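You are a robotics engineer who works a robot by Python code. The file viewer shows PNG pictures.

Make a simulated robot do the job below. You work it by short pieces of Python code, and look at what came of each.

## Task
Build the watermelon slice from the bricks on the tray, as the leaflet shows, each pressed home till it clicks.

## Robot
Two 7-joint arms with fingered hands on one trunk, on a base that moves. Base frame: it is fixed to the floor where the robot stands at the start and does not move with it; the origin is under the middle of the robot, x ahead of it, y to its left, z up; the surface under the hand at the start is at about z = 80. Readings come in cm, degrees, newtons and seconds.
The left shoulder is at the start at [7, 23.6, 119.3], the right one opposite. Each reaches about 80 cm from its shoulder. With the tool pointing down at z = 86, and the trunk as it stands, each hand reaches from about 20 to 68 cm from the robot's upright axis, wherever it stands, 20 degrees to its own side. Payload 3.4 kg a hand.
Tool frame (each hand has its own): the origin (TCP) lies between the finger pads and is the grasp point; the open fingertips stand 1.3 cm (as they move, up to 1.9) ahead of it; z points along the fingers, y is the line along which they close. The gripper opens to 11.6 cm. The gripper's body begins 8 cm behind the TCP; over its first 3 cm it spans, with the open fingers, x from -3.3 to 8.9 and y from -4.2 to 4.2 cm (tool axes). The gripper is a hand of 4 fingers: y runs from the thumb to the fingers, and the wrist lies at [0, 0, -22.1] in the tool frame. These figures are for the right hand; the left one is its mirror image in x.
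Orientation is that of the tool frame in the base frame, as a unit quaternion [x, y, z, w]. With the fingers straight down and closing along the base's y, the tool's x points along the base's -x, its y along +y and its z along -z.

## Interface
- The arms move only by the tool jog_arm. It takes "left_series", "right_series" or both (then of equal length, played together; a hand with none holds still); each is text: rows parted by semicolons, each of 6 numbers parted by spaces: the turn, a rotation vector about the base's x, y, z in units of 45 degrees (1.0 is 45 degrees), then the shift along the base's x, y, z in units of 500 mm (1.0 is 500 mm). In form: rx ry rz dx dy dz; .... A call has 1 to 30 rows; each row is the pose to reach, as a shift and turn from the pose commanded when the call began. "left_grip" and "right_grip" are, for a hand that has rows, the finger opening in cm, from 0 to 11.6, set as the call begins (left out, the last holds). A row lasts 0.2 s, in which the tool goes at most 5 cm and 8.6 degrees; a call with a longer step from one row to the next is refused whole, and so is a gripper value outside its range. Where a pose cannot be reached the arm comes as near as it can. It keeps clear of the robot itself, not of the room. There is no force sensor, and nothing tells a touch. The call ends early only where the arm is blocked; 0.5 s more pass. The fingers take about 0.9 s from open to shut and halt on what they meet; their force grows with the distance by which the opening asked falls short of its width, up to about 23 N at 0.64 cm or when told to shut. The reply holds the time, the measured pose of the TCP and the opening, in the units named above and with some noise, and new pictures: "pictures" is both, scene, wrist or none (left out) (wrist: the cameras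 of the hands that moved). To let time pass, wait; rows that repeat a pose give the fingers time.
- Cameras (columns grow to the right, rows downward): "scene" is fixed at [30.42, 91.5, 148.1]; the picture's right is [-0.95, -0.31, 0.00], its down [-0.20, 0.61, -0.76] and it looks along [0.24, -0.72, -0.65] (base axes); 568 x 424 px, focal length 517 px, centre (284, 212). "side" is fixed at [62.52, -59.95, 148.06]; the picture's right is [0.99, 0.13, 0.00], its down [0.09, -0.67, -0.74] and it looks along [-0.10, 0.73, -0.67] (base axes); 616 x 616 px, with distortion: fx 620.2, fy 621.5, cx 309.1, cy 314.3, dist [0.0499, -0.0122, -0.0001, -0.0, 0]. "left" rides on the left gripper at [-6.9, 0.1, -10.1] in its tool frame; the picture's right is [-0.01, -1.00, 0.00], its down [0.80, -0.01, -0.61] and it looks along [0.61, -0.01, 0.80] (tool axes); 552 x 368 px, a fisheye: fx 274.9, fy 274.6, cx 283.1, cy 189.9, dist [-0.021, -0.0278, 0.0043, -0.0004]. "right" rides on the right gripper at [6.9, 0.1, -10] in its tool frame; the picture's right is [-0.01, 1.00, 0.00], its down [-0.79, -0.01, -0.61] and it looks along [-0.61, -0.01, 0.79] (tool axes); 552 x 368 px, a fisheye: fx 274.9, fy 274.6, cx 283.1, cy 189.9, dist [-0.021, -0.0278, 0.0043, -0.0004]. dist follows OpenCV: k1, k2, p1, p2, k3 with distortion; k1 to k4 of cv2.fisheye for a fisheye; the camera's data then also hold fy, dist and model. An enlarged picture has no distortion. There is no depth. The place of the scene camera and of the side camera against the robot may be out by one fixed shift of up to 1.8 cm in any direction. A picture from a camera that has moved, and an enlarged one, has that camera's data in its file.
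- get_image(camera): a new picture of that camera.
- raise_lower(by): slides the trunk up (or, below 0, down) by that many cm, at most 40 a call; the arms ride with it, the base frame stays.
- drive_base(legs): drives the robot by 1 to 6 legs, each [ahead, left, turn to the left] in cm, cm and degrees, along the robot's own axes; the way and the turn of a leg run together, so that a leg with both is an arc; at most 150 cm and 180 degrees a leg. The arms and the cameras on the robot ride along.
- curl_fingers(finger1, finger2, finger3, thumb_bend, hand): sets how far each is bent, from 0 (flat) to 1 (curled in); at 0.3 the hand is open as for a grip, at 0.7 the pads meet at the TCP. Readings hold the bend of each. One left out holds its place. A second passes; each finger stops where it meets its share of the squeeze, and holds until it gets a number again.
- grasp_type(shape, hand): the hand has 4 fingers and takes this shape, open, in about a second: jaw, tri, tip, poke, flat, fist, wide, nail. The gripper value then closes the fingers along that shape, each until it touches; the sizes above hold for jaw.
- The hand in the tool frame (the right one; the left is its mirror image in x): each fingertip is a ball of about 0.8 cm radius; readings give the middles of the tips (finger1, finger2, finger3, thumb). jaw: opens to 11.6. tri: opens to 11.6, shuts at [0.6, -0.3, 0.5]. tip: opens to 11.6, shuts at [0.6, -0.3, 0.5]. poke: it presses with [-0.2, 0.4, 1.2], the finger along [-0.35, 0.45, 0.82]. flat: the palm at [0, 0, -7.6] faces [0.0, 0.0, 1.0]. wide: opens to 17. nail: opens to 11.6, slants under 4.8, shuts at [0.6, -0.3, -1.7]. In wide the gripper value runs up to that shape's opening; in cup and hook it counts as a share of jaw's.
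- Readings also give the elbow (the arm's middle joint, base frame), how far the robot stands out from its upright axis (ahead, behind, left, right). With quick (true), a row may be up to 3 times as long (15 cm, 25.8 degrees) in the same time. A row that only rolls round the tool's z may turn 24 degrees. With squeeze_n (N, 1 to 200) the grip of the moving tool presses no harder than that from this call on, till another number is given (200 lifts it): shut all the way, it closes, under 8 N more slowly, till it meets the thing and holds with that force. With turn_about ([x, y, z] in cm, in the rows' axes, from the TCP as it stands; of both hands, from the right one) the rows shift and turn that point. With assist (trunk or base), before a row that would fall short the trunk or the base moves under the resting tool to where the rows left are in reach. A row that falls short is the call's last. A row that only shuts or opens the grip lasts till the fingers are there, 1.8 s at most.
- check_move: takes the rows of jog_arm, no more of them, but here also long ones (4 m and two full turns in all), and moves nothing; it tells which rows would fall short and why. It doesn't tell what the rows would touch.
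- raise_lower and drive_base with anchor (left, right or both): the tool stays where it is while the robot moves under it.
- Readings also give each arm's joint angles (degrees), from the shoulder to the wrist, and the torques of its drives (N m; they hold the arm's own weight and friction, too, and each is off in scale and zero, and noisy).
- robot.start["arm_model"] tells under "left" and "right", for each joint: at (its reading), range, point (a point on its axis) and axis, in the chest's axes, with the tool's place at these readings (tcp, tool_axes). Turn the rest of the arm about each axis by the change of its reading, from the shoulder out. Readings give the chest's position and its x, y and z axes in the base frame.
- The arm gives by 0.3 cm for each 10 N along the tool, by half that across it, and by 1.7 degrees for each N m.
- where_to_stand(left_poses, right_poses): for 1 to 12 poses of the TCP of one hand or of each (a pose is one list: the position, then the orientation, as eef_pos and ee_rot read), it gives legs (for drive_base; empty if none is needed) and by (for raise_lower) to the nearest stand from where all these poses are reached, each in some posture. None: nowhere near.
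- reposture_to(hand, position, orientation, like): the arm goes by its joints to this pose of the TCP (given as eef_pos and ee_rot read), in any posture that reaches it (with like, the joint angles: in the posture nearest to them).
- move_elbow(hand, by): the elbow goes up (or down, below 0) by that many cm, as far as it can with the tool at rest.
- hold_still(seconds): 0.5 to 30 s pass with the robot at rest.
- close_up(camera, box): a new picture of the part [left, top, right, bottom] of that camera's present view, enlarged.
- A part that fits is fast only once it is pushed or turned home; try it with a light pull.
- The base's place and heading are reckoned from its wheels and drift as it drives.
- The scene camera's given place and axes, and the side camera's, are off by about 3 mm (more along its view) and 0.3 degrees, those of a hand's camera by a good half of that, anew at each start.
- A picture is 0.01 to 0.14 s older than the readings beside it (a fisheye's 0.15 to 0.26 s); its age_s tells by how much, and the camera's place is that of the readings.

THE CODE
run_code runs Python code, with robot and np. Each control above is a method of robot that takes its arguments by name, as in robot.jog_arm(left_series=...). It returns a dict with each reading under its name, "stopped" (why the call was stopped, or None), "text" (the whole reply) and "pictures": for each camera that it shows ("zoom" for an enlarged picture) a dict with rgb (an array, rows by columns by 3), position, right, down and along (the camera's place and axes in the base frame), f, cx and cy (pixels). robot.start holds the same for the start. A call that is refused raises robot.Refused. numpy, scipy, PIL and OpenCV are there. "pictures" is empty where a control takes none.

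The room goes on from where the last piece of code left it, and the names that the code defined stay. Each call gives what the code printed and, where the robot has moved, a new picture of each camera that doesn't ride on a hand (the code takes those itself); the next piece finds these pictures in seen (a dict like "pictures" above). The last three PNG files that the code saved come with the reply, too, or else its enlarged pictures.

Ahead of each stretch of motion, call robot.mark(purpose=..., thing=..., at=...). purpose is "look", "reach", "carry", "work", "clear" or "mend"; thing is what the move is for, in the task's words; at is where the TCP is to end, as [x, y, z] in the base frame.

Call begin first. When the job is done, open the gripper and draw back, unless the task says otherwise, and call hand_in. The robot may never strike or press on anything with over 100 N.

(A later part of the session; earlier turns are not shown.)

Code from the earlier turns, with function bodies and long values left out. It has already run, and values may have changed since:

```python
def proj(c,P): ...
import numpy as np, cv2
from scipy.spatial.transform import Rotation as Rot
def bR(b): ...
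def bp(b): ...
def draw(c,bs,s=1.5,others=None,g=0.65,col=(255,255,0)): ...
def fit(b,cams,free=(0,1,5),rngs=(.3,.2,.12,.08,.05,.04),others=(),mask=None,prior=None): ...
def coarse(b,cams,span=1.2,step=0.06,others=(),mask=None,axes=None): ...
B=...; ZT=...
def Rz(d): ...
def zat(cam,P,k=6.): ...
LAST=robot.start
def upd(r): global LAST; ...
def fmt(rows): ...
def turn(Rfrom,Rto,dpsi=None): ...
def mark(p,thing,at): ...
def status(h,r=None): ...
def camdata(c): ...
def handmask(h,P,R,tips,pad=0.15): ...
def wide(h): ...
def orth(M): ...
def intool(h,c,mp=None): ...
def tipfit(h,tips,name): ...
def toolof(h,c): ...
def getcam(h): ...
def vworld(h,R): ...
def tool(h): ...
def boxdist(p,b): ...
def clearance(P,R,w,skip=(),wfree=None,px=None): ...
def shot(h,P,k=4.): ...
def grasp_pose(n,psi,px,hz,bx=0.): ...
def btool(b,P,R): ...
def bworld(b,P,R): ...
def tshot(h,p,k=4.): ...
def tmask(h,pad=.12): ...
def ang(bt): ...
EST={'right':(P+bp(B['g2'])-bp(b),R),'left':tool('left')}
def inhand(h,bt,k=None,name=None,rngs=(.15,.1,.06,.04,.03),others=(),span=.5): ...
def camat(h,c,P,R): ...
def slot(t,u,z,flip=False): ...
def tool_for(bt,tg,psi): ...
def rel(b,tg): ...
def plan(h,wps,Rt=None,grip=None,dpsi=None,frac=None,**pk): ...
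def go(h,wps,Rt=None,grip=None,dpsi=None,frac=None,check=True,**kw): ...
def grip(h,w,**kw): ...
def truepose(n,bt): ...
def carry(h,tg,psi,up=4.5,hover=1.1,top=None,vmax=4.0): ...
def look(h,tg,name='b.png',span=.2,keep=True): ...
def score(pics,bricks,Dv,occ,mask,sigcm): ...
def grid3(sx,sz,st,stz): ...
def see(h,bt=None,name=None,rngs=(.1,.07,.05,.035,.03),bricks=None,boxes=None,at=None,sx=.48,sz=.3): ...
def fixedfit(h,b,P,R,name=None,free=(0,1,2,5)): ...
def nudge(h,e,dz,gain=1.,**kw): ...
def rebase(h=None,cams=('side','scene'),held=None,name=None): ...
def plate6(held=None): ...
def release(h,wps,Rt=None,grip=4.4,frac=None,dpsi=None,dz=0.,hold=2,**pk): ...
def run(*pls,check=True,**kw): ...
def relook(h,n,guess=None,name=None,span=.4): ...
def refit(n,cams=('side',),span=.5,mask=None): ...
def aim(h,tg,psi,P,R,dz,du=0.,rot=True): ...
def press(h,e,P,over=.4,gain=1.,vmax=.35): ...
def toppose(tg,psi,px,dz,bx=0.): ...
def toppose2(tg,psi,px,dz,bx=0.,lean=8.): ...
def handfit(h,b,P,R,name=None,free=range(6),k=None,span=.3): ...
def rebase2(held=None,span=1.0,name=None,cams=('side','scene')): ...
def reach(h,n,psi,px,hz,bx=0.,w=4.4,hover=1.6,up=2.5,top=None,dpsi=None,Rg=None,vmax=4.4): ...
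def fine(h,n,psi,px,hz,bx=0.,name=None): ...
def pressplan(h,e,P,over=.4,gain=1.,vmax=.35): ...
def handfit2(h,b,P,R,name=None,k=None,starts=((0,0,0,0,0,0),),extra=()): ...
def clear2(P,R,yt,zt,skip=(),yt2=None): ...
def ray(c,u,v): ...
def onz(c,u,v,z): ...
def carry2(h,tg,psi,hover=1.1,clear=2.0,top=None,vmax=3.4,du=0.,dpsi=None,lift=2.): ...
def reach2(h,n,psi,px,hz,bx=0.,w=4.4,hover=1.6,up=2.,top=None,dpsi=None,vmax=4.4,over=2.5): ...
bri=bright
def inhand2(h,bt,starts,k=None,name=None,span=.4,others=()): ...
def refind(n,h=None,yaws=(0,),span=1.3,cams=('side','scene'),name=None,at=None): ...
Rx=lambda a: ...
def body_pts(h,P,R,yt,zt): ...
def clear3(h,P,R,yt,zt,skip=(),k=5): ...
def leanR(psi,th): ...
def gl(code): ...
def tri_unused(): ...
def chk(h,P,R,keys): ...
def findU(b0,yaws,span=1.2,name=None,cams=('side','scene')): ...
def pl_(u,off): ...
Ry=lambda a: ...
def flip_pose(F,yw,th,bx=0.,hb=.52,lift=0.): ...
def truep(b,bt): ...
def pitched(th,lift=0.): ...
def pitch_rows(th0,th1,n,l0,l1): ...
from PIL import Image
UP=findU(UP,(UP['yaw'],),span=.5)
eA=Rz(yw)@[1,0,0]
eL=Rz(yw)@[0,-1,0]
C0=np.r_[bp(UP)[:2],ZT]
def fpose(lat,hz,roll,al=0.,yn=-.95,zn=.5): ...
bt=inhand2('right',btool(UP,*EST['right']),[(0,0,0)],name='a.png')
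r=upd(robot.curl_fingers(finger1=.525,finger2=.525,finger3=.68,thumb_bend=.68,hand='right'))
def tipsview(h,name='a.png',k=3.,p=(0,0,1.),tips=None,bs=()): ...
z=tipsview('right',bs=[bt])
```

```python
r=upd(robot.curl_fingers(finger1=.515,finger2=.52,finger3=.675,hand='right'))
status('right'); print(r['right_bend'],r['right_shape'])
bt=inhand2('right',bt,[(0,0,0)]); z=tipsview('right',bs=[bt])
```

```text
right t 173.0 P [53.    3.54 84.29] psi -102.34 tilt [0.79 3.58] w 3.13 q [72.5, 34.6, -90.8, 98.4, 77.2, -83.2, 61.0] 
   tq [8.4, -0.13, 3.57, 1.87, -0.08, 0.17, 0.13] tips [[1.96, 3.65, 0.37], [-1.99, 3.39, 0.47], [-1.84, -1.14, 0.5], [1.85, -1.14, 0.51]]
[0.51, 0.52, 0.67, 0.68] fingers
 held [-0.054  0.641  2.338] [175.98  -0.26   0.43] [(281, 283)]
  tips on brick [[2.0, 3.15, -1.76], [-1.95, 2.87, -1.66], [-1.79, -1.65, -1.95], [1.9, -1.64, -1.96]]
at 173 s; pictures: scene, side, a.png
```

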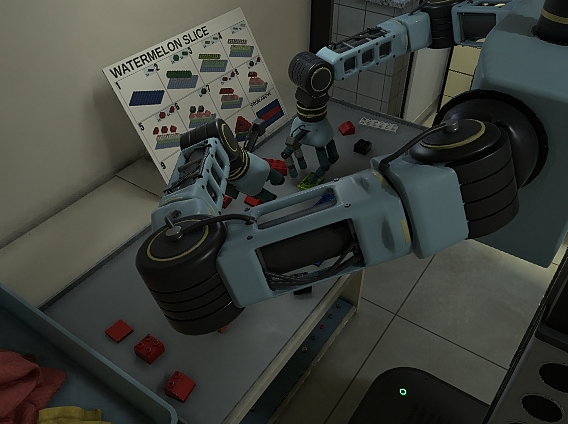

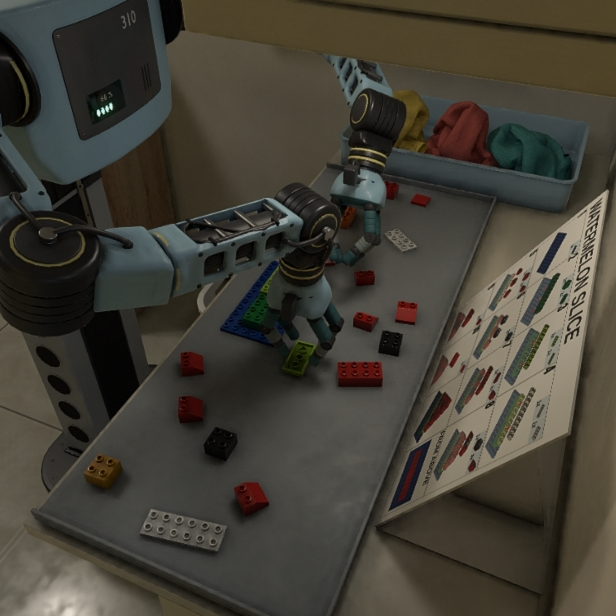

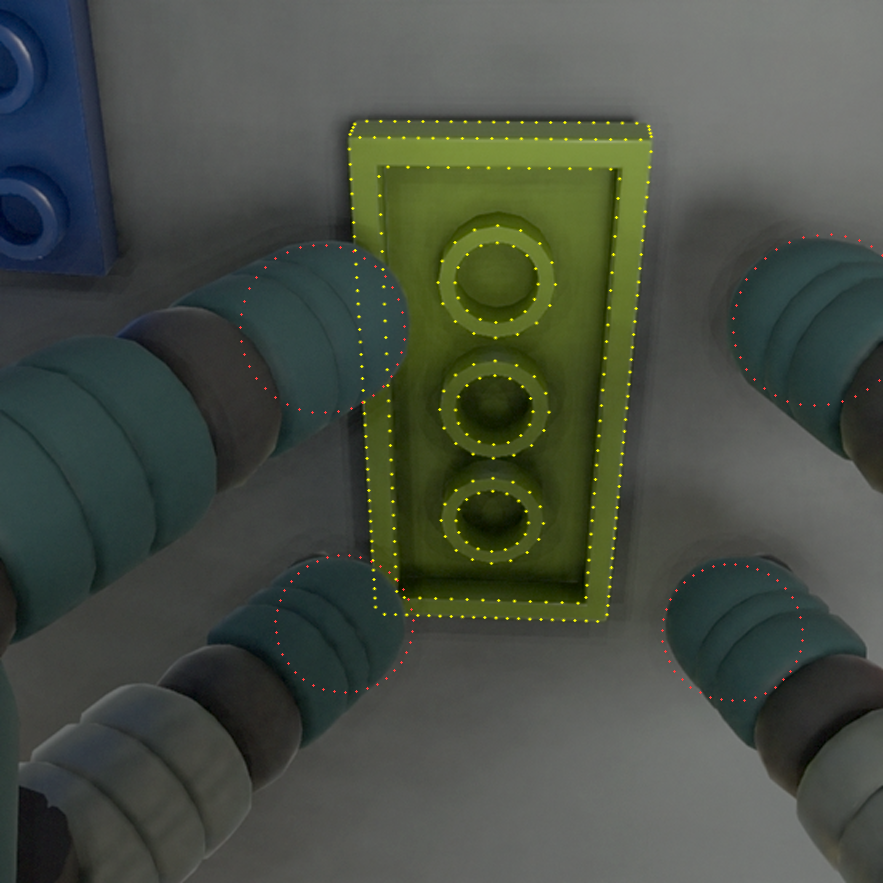

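```python
P,R=EST['right']; ez=np.array([0,0,1.])
w1=P+eL*.22-ez*.8; w2=P+eL*.22-ez*1.28; w3=w2-eL*.5-ez*.17; w4=w2-eL*1.05-ez*.30
mark('mend','tip the lime 2x4 up on its long edge',w4)
pts=[P+eL*.12-ez*.35,w1,(w1+w2)/2+ez*-.04,w2,(w2+w3)/2,w3,(w3+w4)/2,w4]
r=upd(robot.jog_arm(right_series=fmt([(np.zeros(3),p-P) for p in pts]),squeeze_n=6)); EST['right']=(w4,R)
status('right')
def plateview(h,th0s,lat0=0.,name='a.png'):
    P,R=EST[h]; out=[]; z=tshot(h,R.T@(C0+eL*(-.8+lat0)+ez*1.2-P),2.6); m=tmask(h); ax=np.cross(eL,ez)
    for th in th0s:
        Q=Rot.from_rotvec(ax*np.radians(th)).as_matrix(); pv=C0-eL*1.257; o=pv+Q@(bp(UP)-pv)+eL*lat0
        b=btool(dict(t='p4',x=o[0],y=o[1],z=o[2],R=Q@bR(UP),yaw=0.),P,R)
        out.append(fit(coarse(b,[z],span=.5,step=.05,mask=m),[z],free=range(6),mask=m,rngs=(.2,.15,.1,.06,.04,.03),prior=(.5,.5,.5,8,8,8)))
    b=max(out,key=lambda g:g['q'][0][0]); w=bworld(b,P,R); Rw=bR(w)
    print('lat %.2f along %.2f h %.2f'%((bp(w)-C0)@eL,(bp(w)-C0)@eA,bp(w)[2]-ZT),'turn',np.degrees(Rot.from_matrix(Rw@bR(UP).T).as_rotvec())@np.c_[ax,eL,ez],b['q'])
    print('  tips on brick',[(bR(b).T@(np.array(t)-bp(b))).round(2).tolist() for t in LAST[h+'_fingertips']])
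    print('  tips lat,h',[(round(float((P+R@t-C0)@eL),2),round(float((P+R@t-C0)[2]),2)) for t in np.array(LAST[h+'_fingertips'])])
    Image.fromarray(draw(z,[b],1.5)).save(name); return b,w
bt,bw=plateview('right',(0,15,30,45,55))
bri(zat('side',C0+ez,6),2.,900).save('b.png')
```

```text
right t 175.0 P [52.22  3.74 82.83] psi -102.34 tilt [0.79 3.58] w 3.15 q [72.3, 34.8, -93.7, 99.0, 76.5, -80.4, 62.1] 
   tq [8.09, 0.34, 3.21, 2.63, -0.07, 0.26, 0.17] tips [[1.96, 3.65, 0.37], [-1.99, 3.39, 0.47], [-1.84, -1.14, 0.5], [1.85, -1.14, 0.51]]
lat -0.24 along -0.08 h 0.91 turn [ 0.161 -0.182 -2.162] [(277, 287)]
  tips on brick [[2.13, 2.46, -0.22], [-1.83, 2.34, -0.13], [-1.85, -2.18, -0.43], [1.84, -2.32, -0.43]]
  tips lat,h [(2.3, 1.13), (2.03, 1.05), (-2.49, 1.33), (-2.49, 1.32)]
at 175 s; pictures: scene, side, a.png, b.png
```

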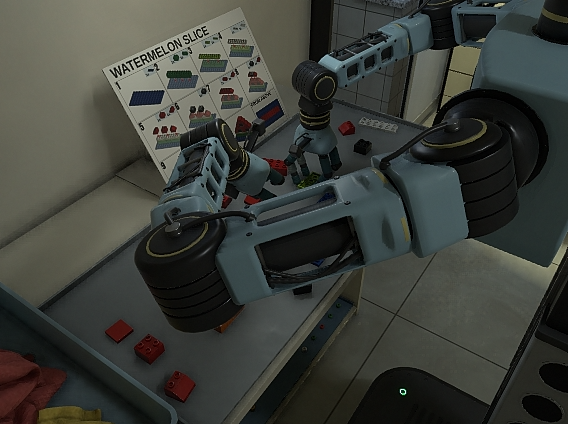

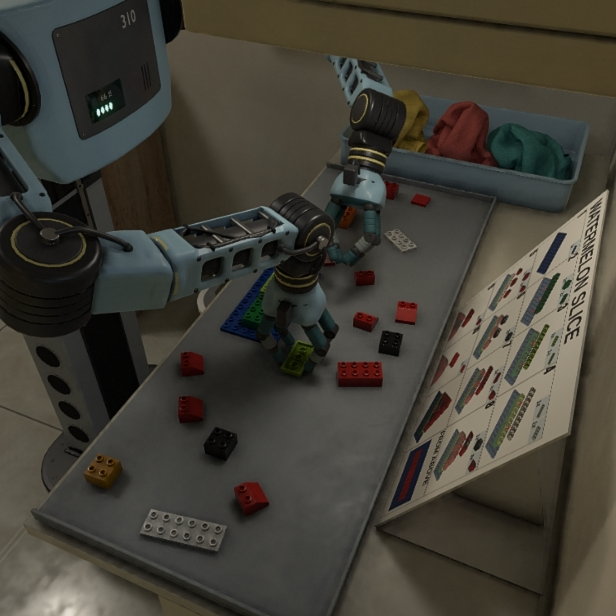

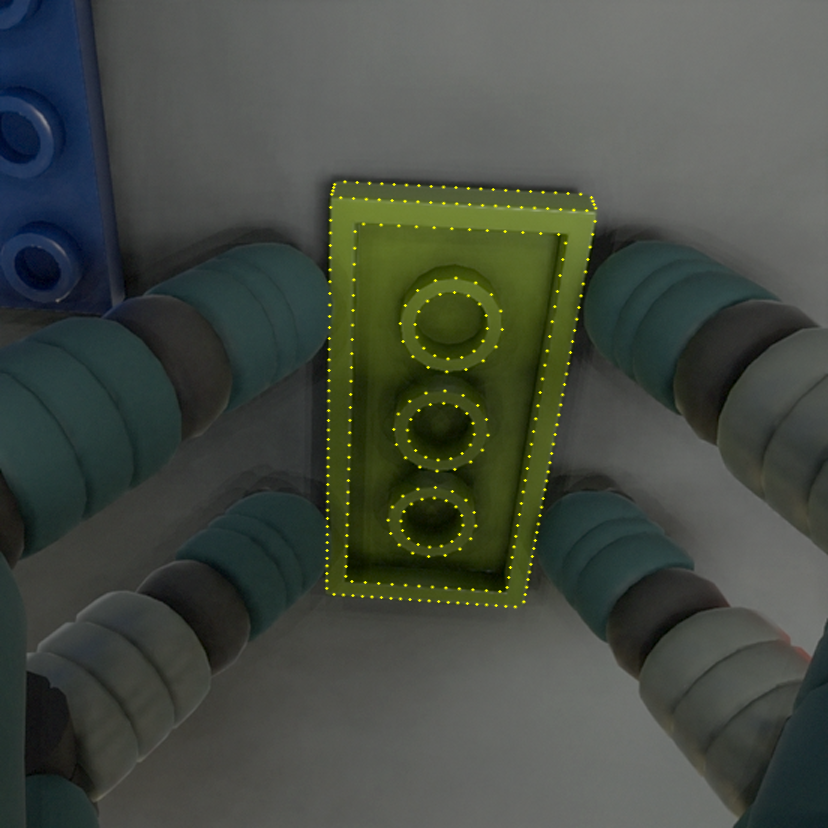

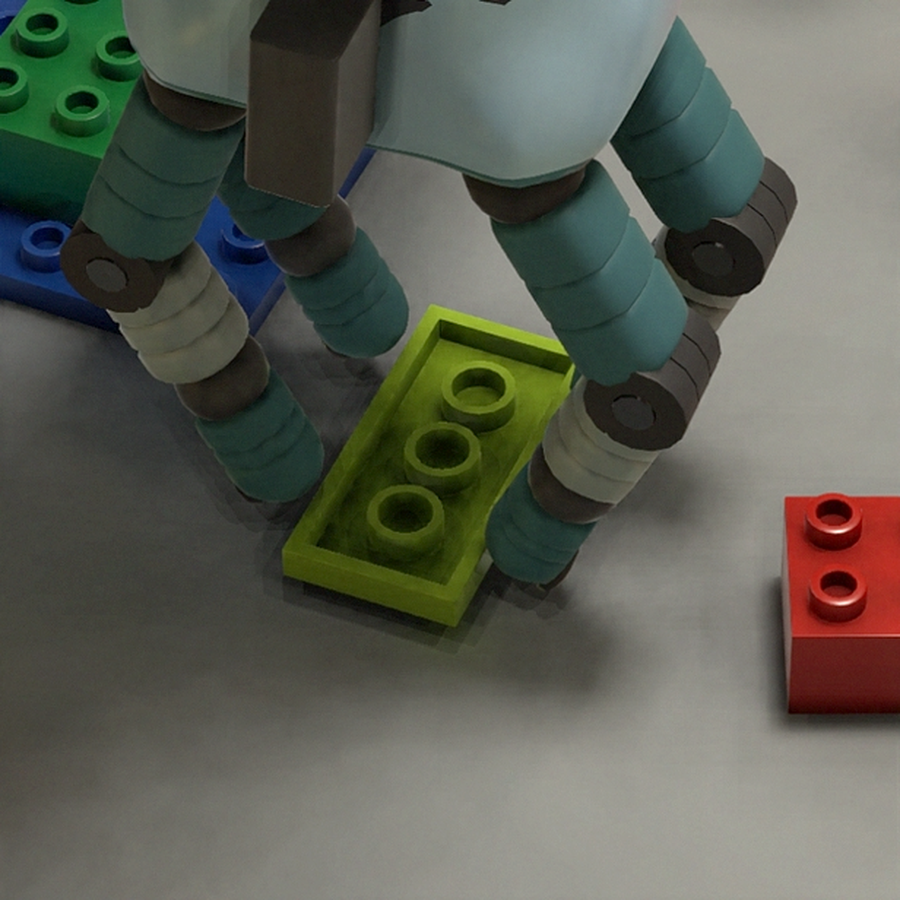

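```python
UP=dict(bw); yw=UP['yaw']; UP['R']=Rz(yw)@Rx(180); eA=Rz(yw)@[1,0,0]; eL=Rz(yw)@[0,-1,0]; C0=bp(UP)-[0,0,1.023]
P,R=EST['right']
Pa,Ra=fpose(-1.21,2.25,-9,yn=-1.16); Pb,_=fpose(-1.21,1.70,-9,yn=-1.16); Pc,_=fpose(-1.66,1.62,-9,yn=-1.16)
w=np.radians(turn(R,Ra))
rows=[(w*.1,ez*.5),(w*.7,(Pa-P)*.5+ez*.5),(w,Pa-P),(w,(Pa+Pb)/2-P-ez*.08),(w,Pb-P),(w,Pb-P),(w,(Pb+Pc)/2-P),(w,Pc-P)]
mark('mend','tip the lime 2x4 up on its long edge',Pc)
r=upd(robot.jog_arm(right_series=fmt(rows))); EST['right']=(Pc,Ra); status('right')
bt,bw=plateview('right',(0,12,24,36))
bri(zat('side',C0+ez,6),2.,900).save('b.png')
```

```text
right t 177.0 P [52.8   3.56 82.79] psi -104.44 tilt [2.37 8.37] w 3.15 q [71.9, 32.1, -92.2, 92.3, 81.5, -83.2, 59.2] 
   tq [8.24, -0.26, 3.12, 2.01, -0.07, 0.18, 0.27] tips [[1.96, 3.65, 0.37], [-1.99, 3.39, 0.47], [-1.92, -1.34, 0.55], [1.85, -1.14, 0.51]]
lat -0.43 along -0.01 h 1.35 turn [24.269 -0.408 -0.104] [(293, 304)]
  tips on brick [[1.98, 3.04, 1.87], [-1.97, 2.77, 1.84], [-1.92, -1.23, -0.69], [1.85, -1.04, -0.64]]
  tips lat,h [(3.11, 1.0), (2.84, 0.94), (-1.85, 1.6), (-1.64, 1.61)]
at 177 s; pictures: scene, side, a.png, b.png
```

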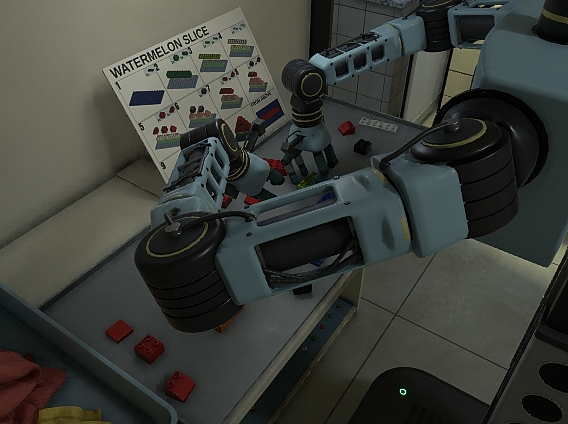

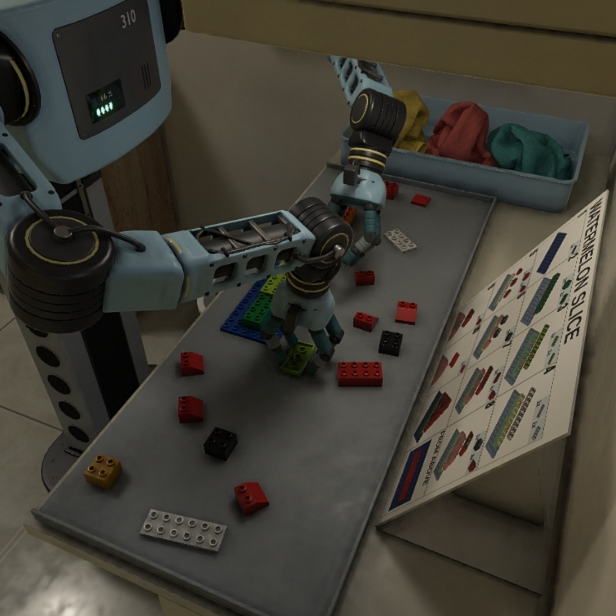

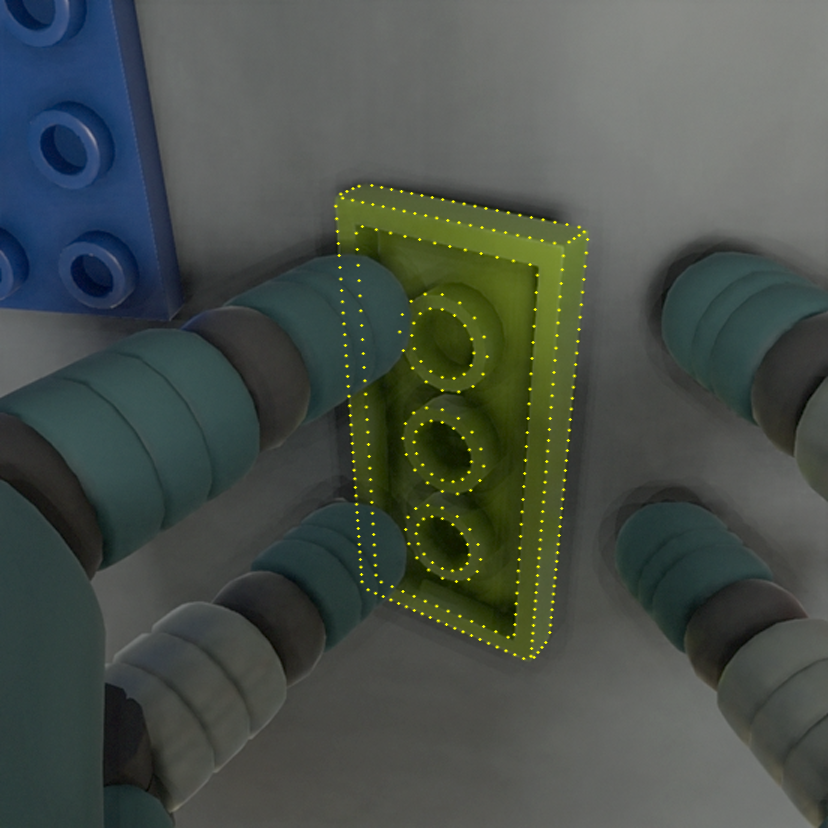

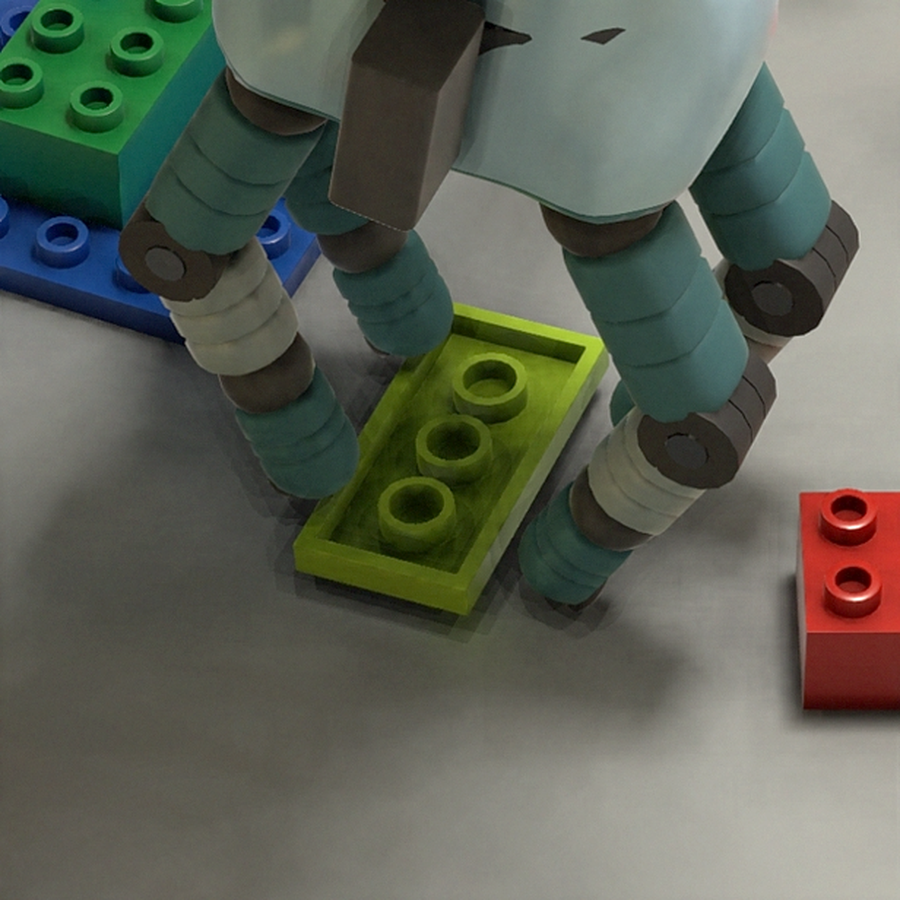

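```python
mark('mend','stand the lime 2x4 up between the fingers',EST['right'][0])
r=upd(robot.curl_fingers(finger1=.69,finger2=.69,hand='right')); status('right'); print(r['right_bend'])
bt,bw=plateview('right',(30,45,60,75,85),lat0=.3)
bri(zat('side',C0+ez,6),2.,900).save('b.png')
```

```text
right t 178.8 P [52.83  3.57 82.82] psi -104.44 tilt [2.37 8.37] w 2.57 q [71.9, 32.1, -92.2, 92.2, 81.5, -83.2, 59.2] 
   tq [8.45, -0.2, 3.13, 2.24, 0.11, 0.1, 0.18] tips [[1.92, 3.04, 0.64], [-1.89, 2.79, 0.79], [-1.92, -1.34, 0.55], [1.85, -1.14, 0.51]]
[0.55, 0.56, 0.67, 0.68]
lat 0.00 along 0.14 h 1.22 turn [29.05  -1.576 -0.329] [(117, 333)]
  tips on brick [[1.82, 1.91, 1.6], [-1.99, 1.61, 1.67], [-2.09, -1.49, -1.07], [1.68, -1.31, -1.08]]
  tips lat,h [(2.47, 0.82), (2.2, 0.72), (-1.85, 1.6), (-1.64, 1.61)]
at 179 s; pictures: scene, side, a.png, b.png
```

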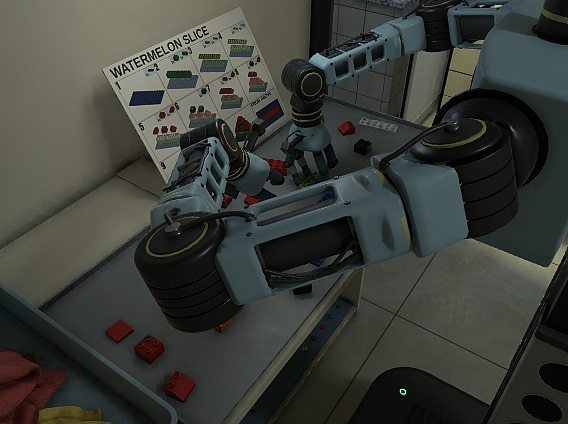

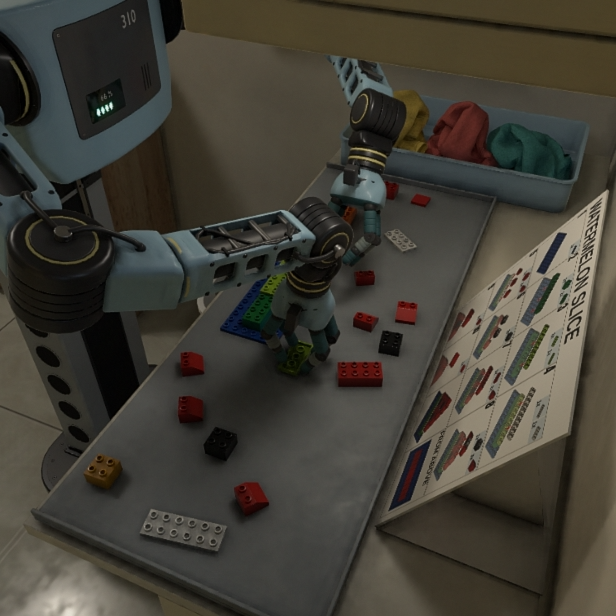

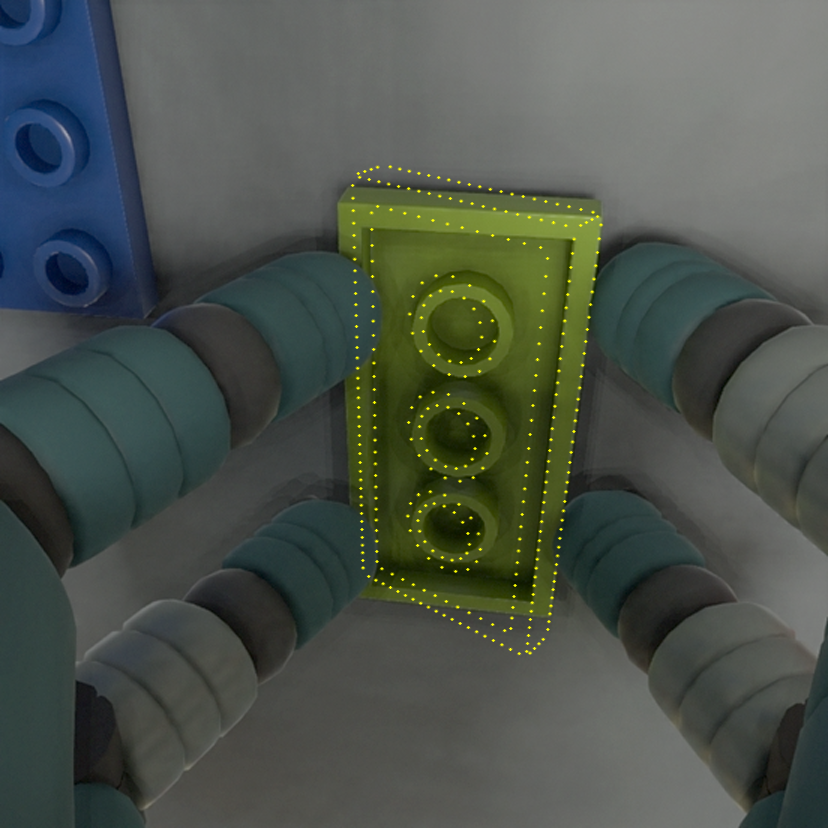

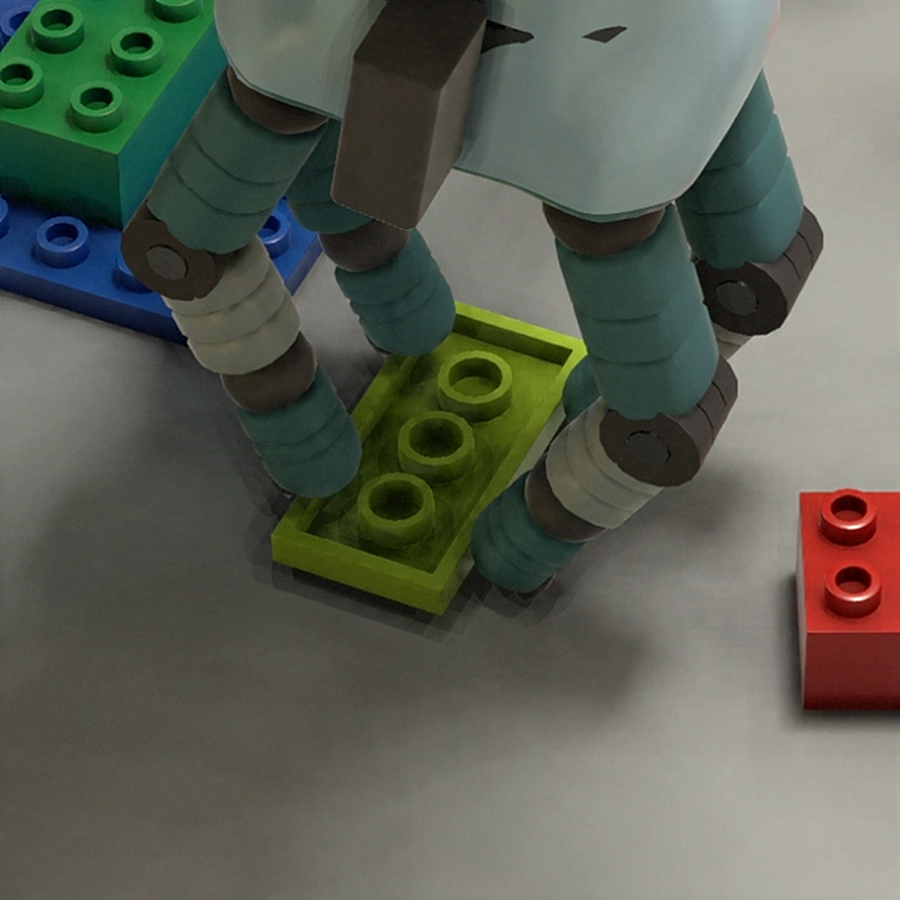

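```python
bt,bw=plateview('right',(0,8,16),lat0=-.4)
z=tipsview('right',name='b.png',bs=[bt])
```

```text
lat -0.15 along -0.04 h 0.93 turn [ 0.417 -0.334 -1.822] [(255, 269)]
  tips on brick [[2.05, 2.55, 0.23], [-1.77, 2.4, 0.36], [-1.93, -1.63, -0.55], [1.84, -1.55, -0.58]]
  tips lat,h [(2.47, 0.82), (2.2, 0.72), (-1.85, 1.6), (-1.64, 1.61)]
at 179 s; pictures: a.png, b.png
```

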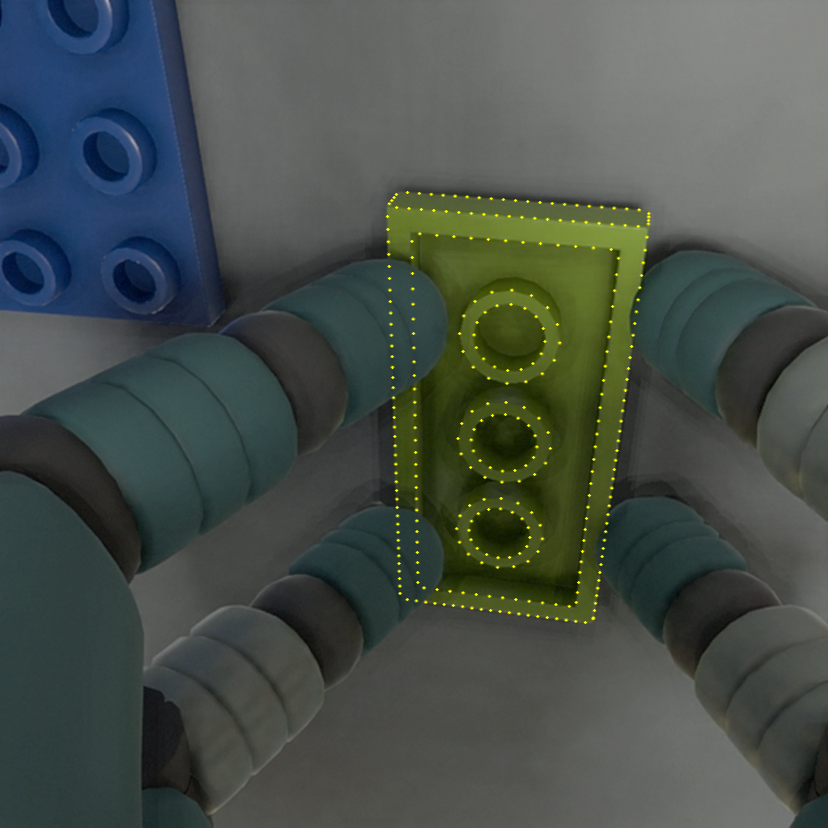

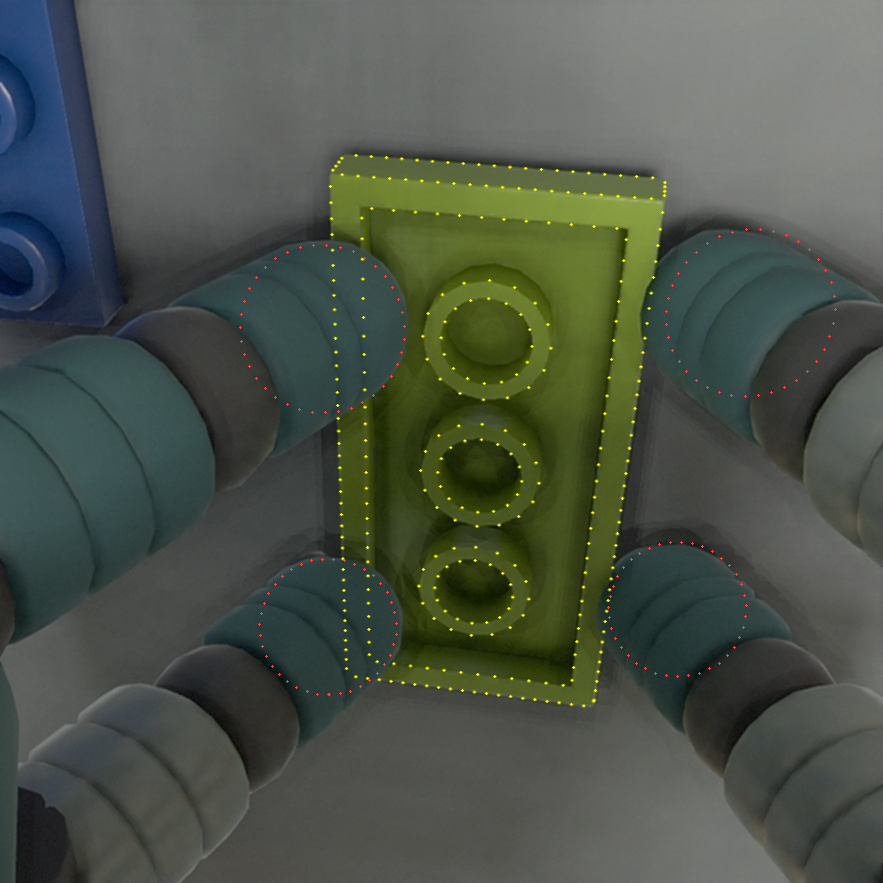

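```python
UP=dict(bw); yw=UP['yaw']; UP['R']=Rz(yw)@Rx(180); eA=Rz(yw)@[1,0,0]; eL=Rz(yw)@[0,-1,0]; C0=bp(UP)-[0,0,1.023]
P,R=EST['right']; ax=np.cross(eL,ez); tn=np.array([0,-1.24,.55]); print((P+R@tn-C0)@np.c_[eL,eA,ez])
al0=(P+R@tn-C0)@eA; Rref=R.copy()
def fp(lat,hz,roll,al=None):
    Rk=Rot.from_rotvec(ax*np.radians(roll+9)).as_matrix()@Rref
    return C0+eL*lat+eA*(al0 if al is None else al)+ez*hz-Rk@tn,Rk
def play(h,keys,**kw):
    P,R=EST[h]; rows=[(np.radians(turn(R,Rk)),Pk-P) for Pk,Rk in keys]
    r=upd(robot.jog_arm(**{h+'_series':fmt(rows)},**kw)); EST[h]=keys[-1]
    if r.get('stopped'): print(r['text'])
    return r
keys=[fp(*k) for k in[(-1.42,1.93,-7.5),(-1.1,1.85,-6),(-1.08,1.6,-5),(-1.1,1.48,-4.3),(-1.4,1.46,-4),(-1.7,1.42,-3.5),(-2.0,1.36,-2),(-2.25,1.28,0),(-2.35,1.25,3)]]
for Pk,Rk in keys: print([round(float((Pk+Rk@np.array(t)-C0)[2]),2) for t in LAST['right_fingertips']])
mark('mend','tip the lime 2x4 up on its long edge',keys[-1][0])
r=play('right',keys); status('right')
bt,bw=plateview('right',(0,15,30,45,60))
bri(zat('side',C0+ez,6),2.,900).save('b.png')
```

```text
[-1.597 -0.009  1.56 ]
[1.28, 1.17, 1.94, 1.96]
[1.31, 1.19, 1.86, 1.88]
[1.13, 1.01, 1.61, 1.63]
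[1.06, 0.94, 1.49, 1.51]
[1.07, 0.94, 1.47, 1.49]
[1.06, 0.94, 1.43, 1.45]
[1.11, 0.99, 1.37, 1.39]
[1.18, 1.05, 1.29, 1.31]
[1.37, 1.23, 1.26, 1.28]
right t 181.7 P [51.97  3.82 82.93] psi -104.64 tilt [-0.97 -3.06] w 0.51 q [71.6, 37.8, -94.4, 106.4, 68.2, -78.3, 70.1] 
   tq [6.43, -0.2, 2.79, 1.48, -0.39, 0.46, 0.14] tips [[1.84, 0.89, 0.5], [-1.91, 0.85, 0.46], [-1.95, -1.27, 0.41], [1.85, -1.14, 0.51]]
lat -1.56 along 0.06 h 0.98 turn [35.551 -4.365  1.033] [(54, 197)]
  tips on brick [[1.82, 1.3, 0.35], [-1.93, 1.25, 0.59], [-2.04, -0.51, -0.58], [1.76, -0.42, -0.73]]
  tips lat,h [(-0.28, 1.4), (-0.21, 1.46), (-2.33, 1.4), (-2.31, 1.28)]
at 182 s; pictures: scene, side, a.png, b.png
```

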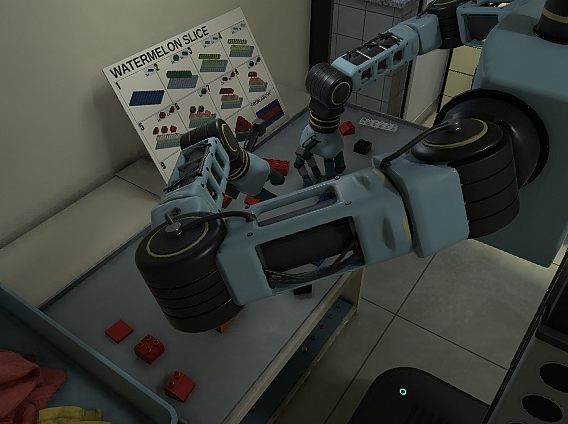

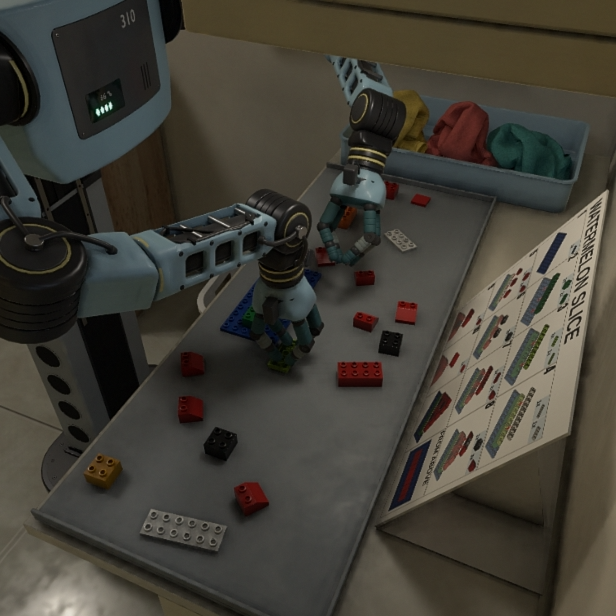

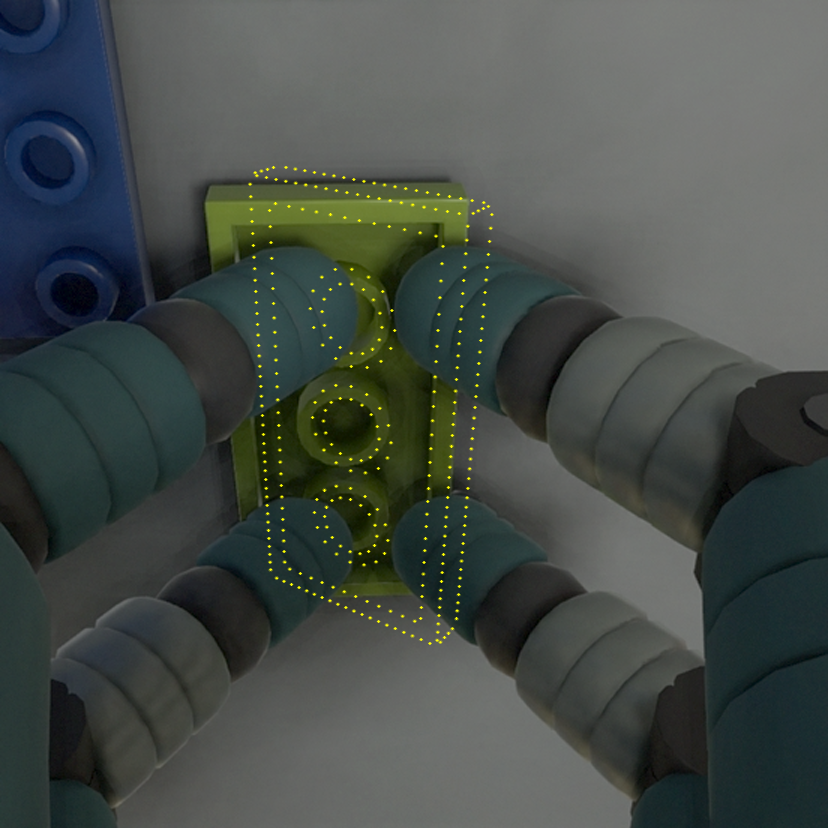

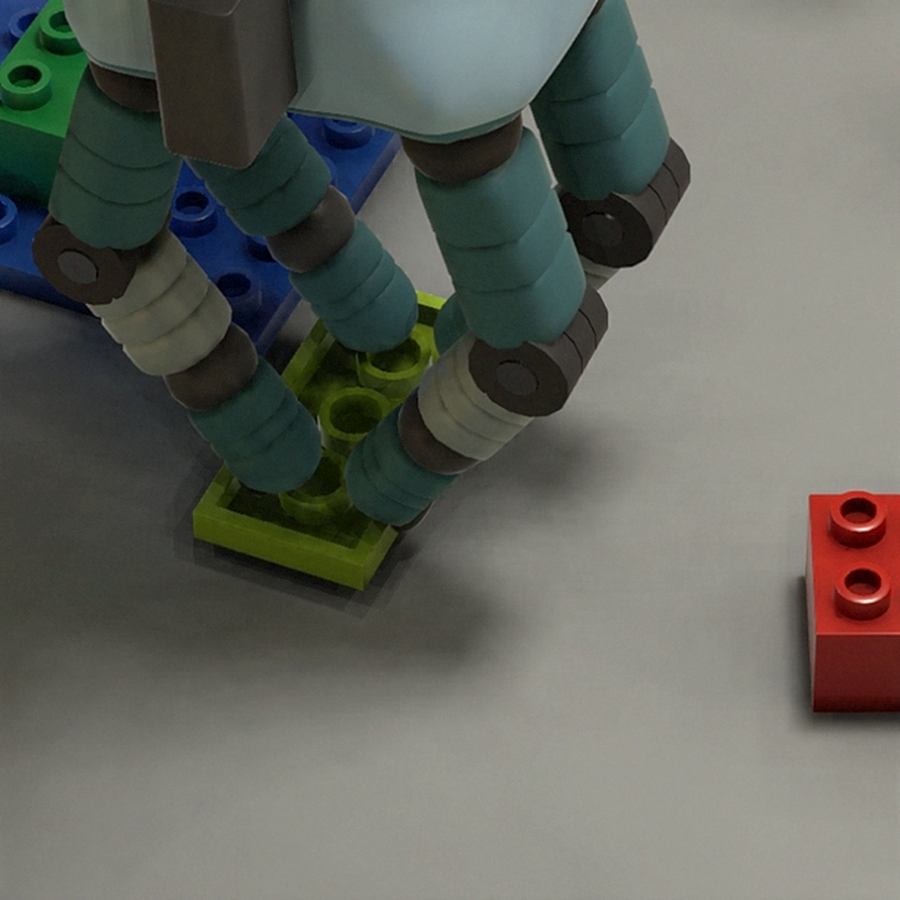

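```python
bt,bw=plateview('right',(0,),lat0=-1.7)
z=tipsview('right',name='b.png',bs=[bt])
U2=findU(dict(bw,z=ZT+1.023),(bw['yaw'],),span=.6)
print(bp(bw),bw['yaw'],B['base'])
```

```text
lat -1.67 along -0.01 h 0.80 turn [-0.309 -0.687  0.932] [(140, 161)]
  tips on brick [[1.88, 1.41, -0.53], [-1.87, 1.43, -0.55], [-1.94, -0.69, -0.48], [1.86, -0.61, -0.41]]
  tips lat,h [(-0.28, 1.4), (-0.21, 1.46), (-2.33, 1.4), (-2.31, 1.28)]
[51.186  3.919 81.981] 74.85003515430796 [(75, 90), (30, 86)]
[51.292  3.864 81.762] 74.60680515338737 {'t': 'base', 'x': np.float64(47.05636434404562), 'y': np.float64(16.322820107642876), 'yaw': np.float64(74.47439701802918), 'z': np.float64(80.95826827239769)}
at 182 s; pictures: a.png, b.png
```

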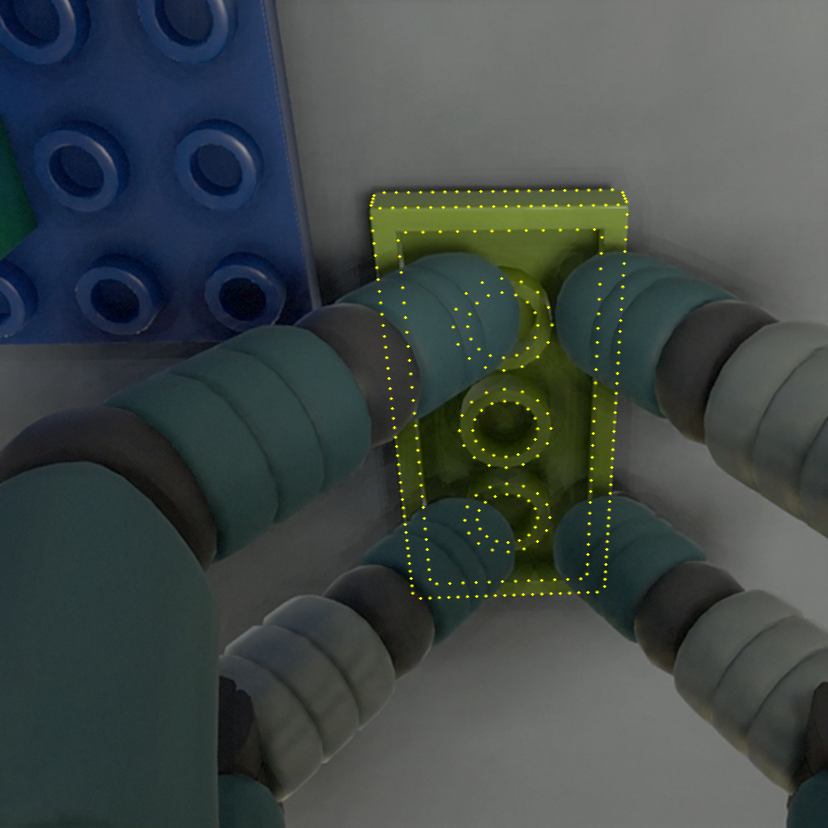

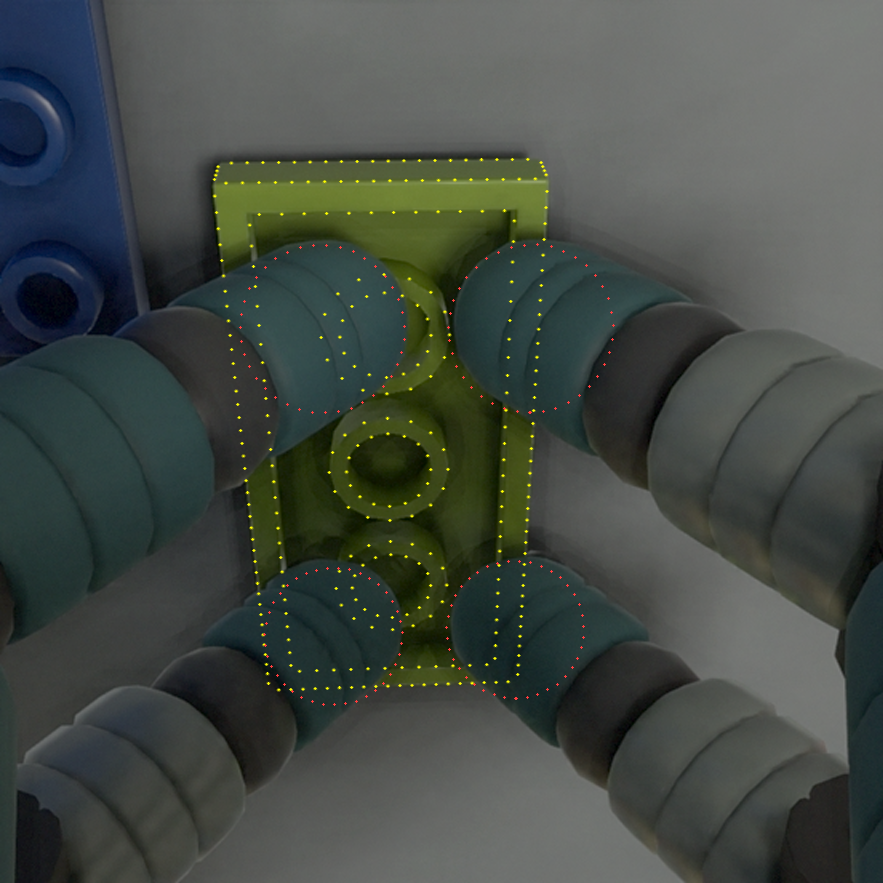

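```python
P,R=EST['right']
Pd=P-eA*3.4; Ru=Rot.from_rotvec(ax*np.radians(-8)).as_matrix()@R
mark('mend','slide the lime 2x4 clear of the blue plate',Pd)
keys=[(P-eA*d,R) for d in(.3,.9,1.6,2.3,3.0,3.4,3.4)]+[(Pd+ez*.6+eA*.15,R),(Pd+ez*1.2+eA*.3-eL*.3,Ru)]
r=play('right',keys)
r=upd(robot.curl_fingers(finger1=.578,finger2=.578,hand='right')); status('right')
C0=np.r_[bp(bw)[:2],C0[2]]-eA*2.9; UP=dict(UP,x=C0[0],y=C0[1])
U2=findU(dict(UP,z=ZT+1.023),(75,70,80),span=.9)
UP=dict(U2); yw=UP['yaw']; UP['R']=Rz(yw)@Rx(180); eA=Rz(yw)@[1,0,0]; eL=Rz(yw)@[0,-1,0]; C0=bp(UP)-[0,0,1.023]
bt,bw=plateview('right',(0,)); z=tipsview('right',name='b.png',bs=[bt])
```

```text
right t 185.5 P [50.85  0.82 84.03] psi -104.73 tilt [1.41 4.56] w 1.12 q [72.2, 41.0, -91.7, 102.7, 77.9, -82.1, 61.3] 
   tq [7.98, -0.11, 3.48, 2.19, -0.09, 0.19, 0.16] tips [[1.9, 1.57, 0.5], [-1.89, 1.56, 0.51], [-1.89, -1.34, 0.46], [1.85, -1.14, 0.51]]
[50.545  1.342 81.981] 75.36899423867587 [(148, 149), (89, 202)]
lat -0.10 along -0.06 h 0.94 turn [-0.085 -0.486  0.107] [(208, 214)]
  tips on brick [[1.51, 1.84, -1.41], [-2.28, 1.83, -1.38], [-2.28, -1.06, -1.68], [1.46, -0.86, -1.63]]
  tips lat,h [(1.74, 2.33), (1.74, 2.33), (-1.15, 2.63), (-0.96, 2.56)]
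at 185 s; pictures: scene, side, a.png, b.png
```

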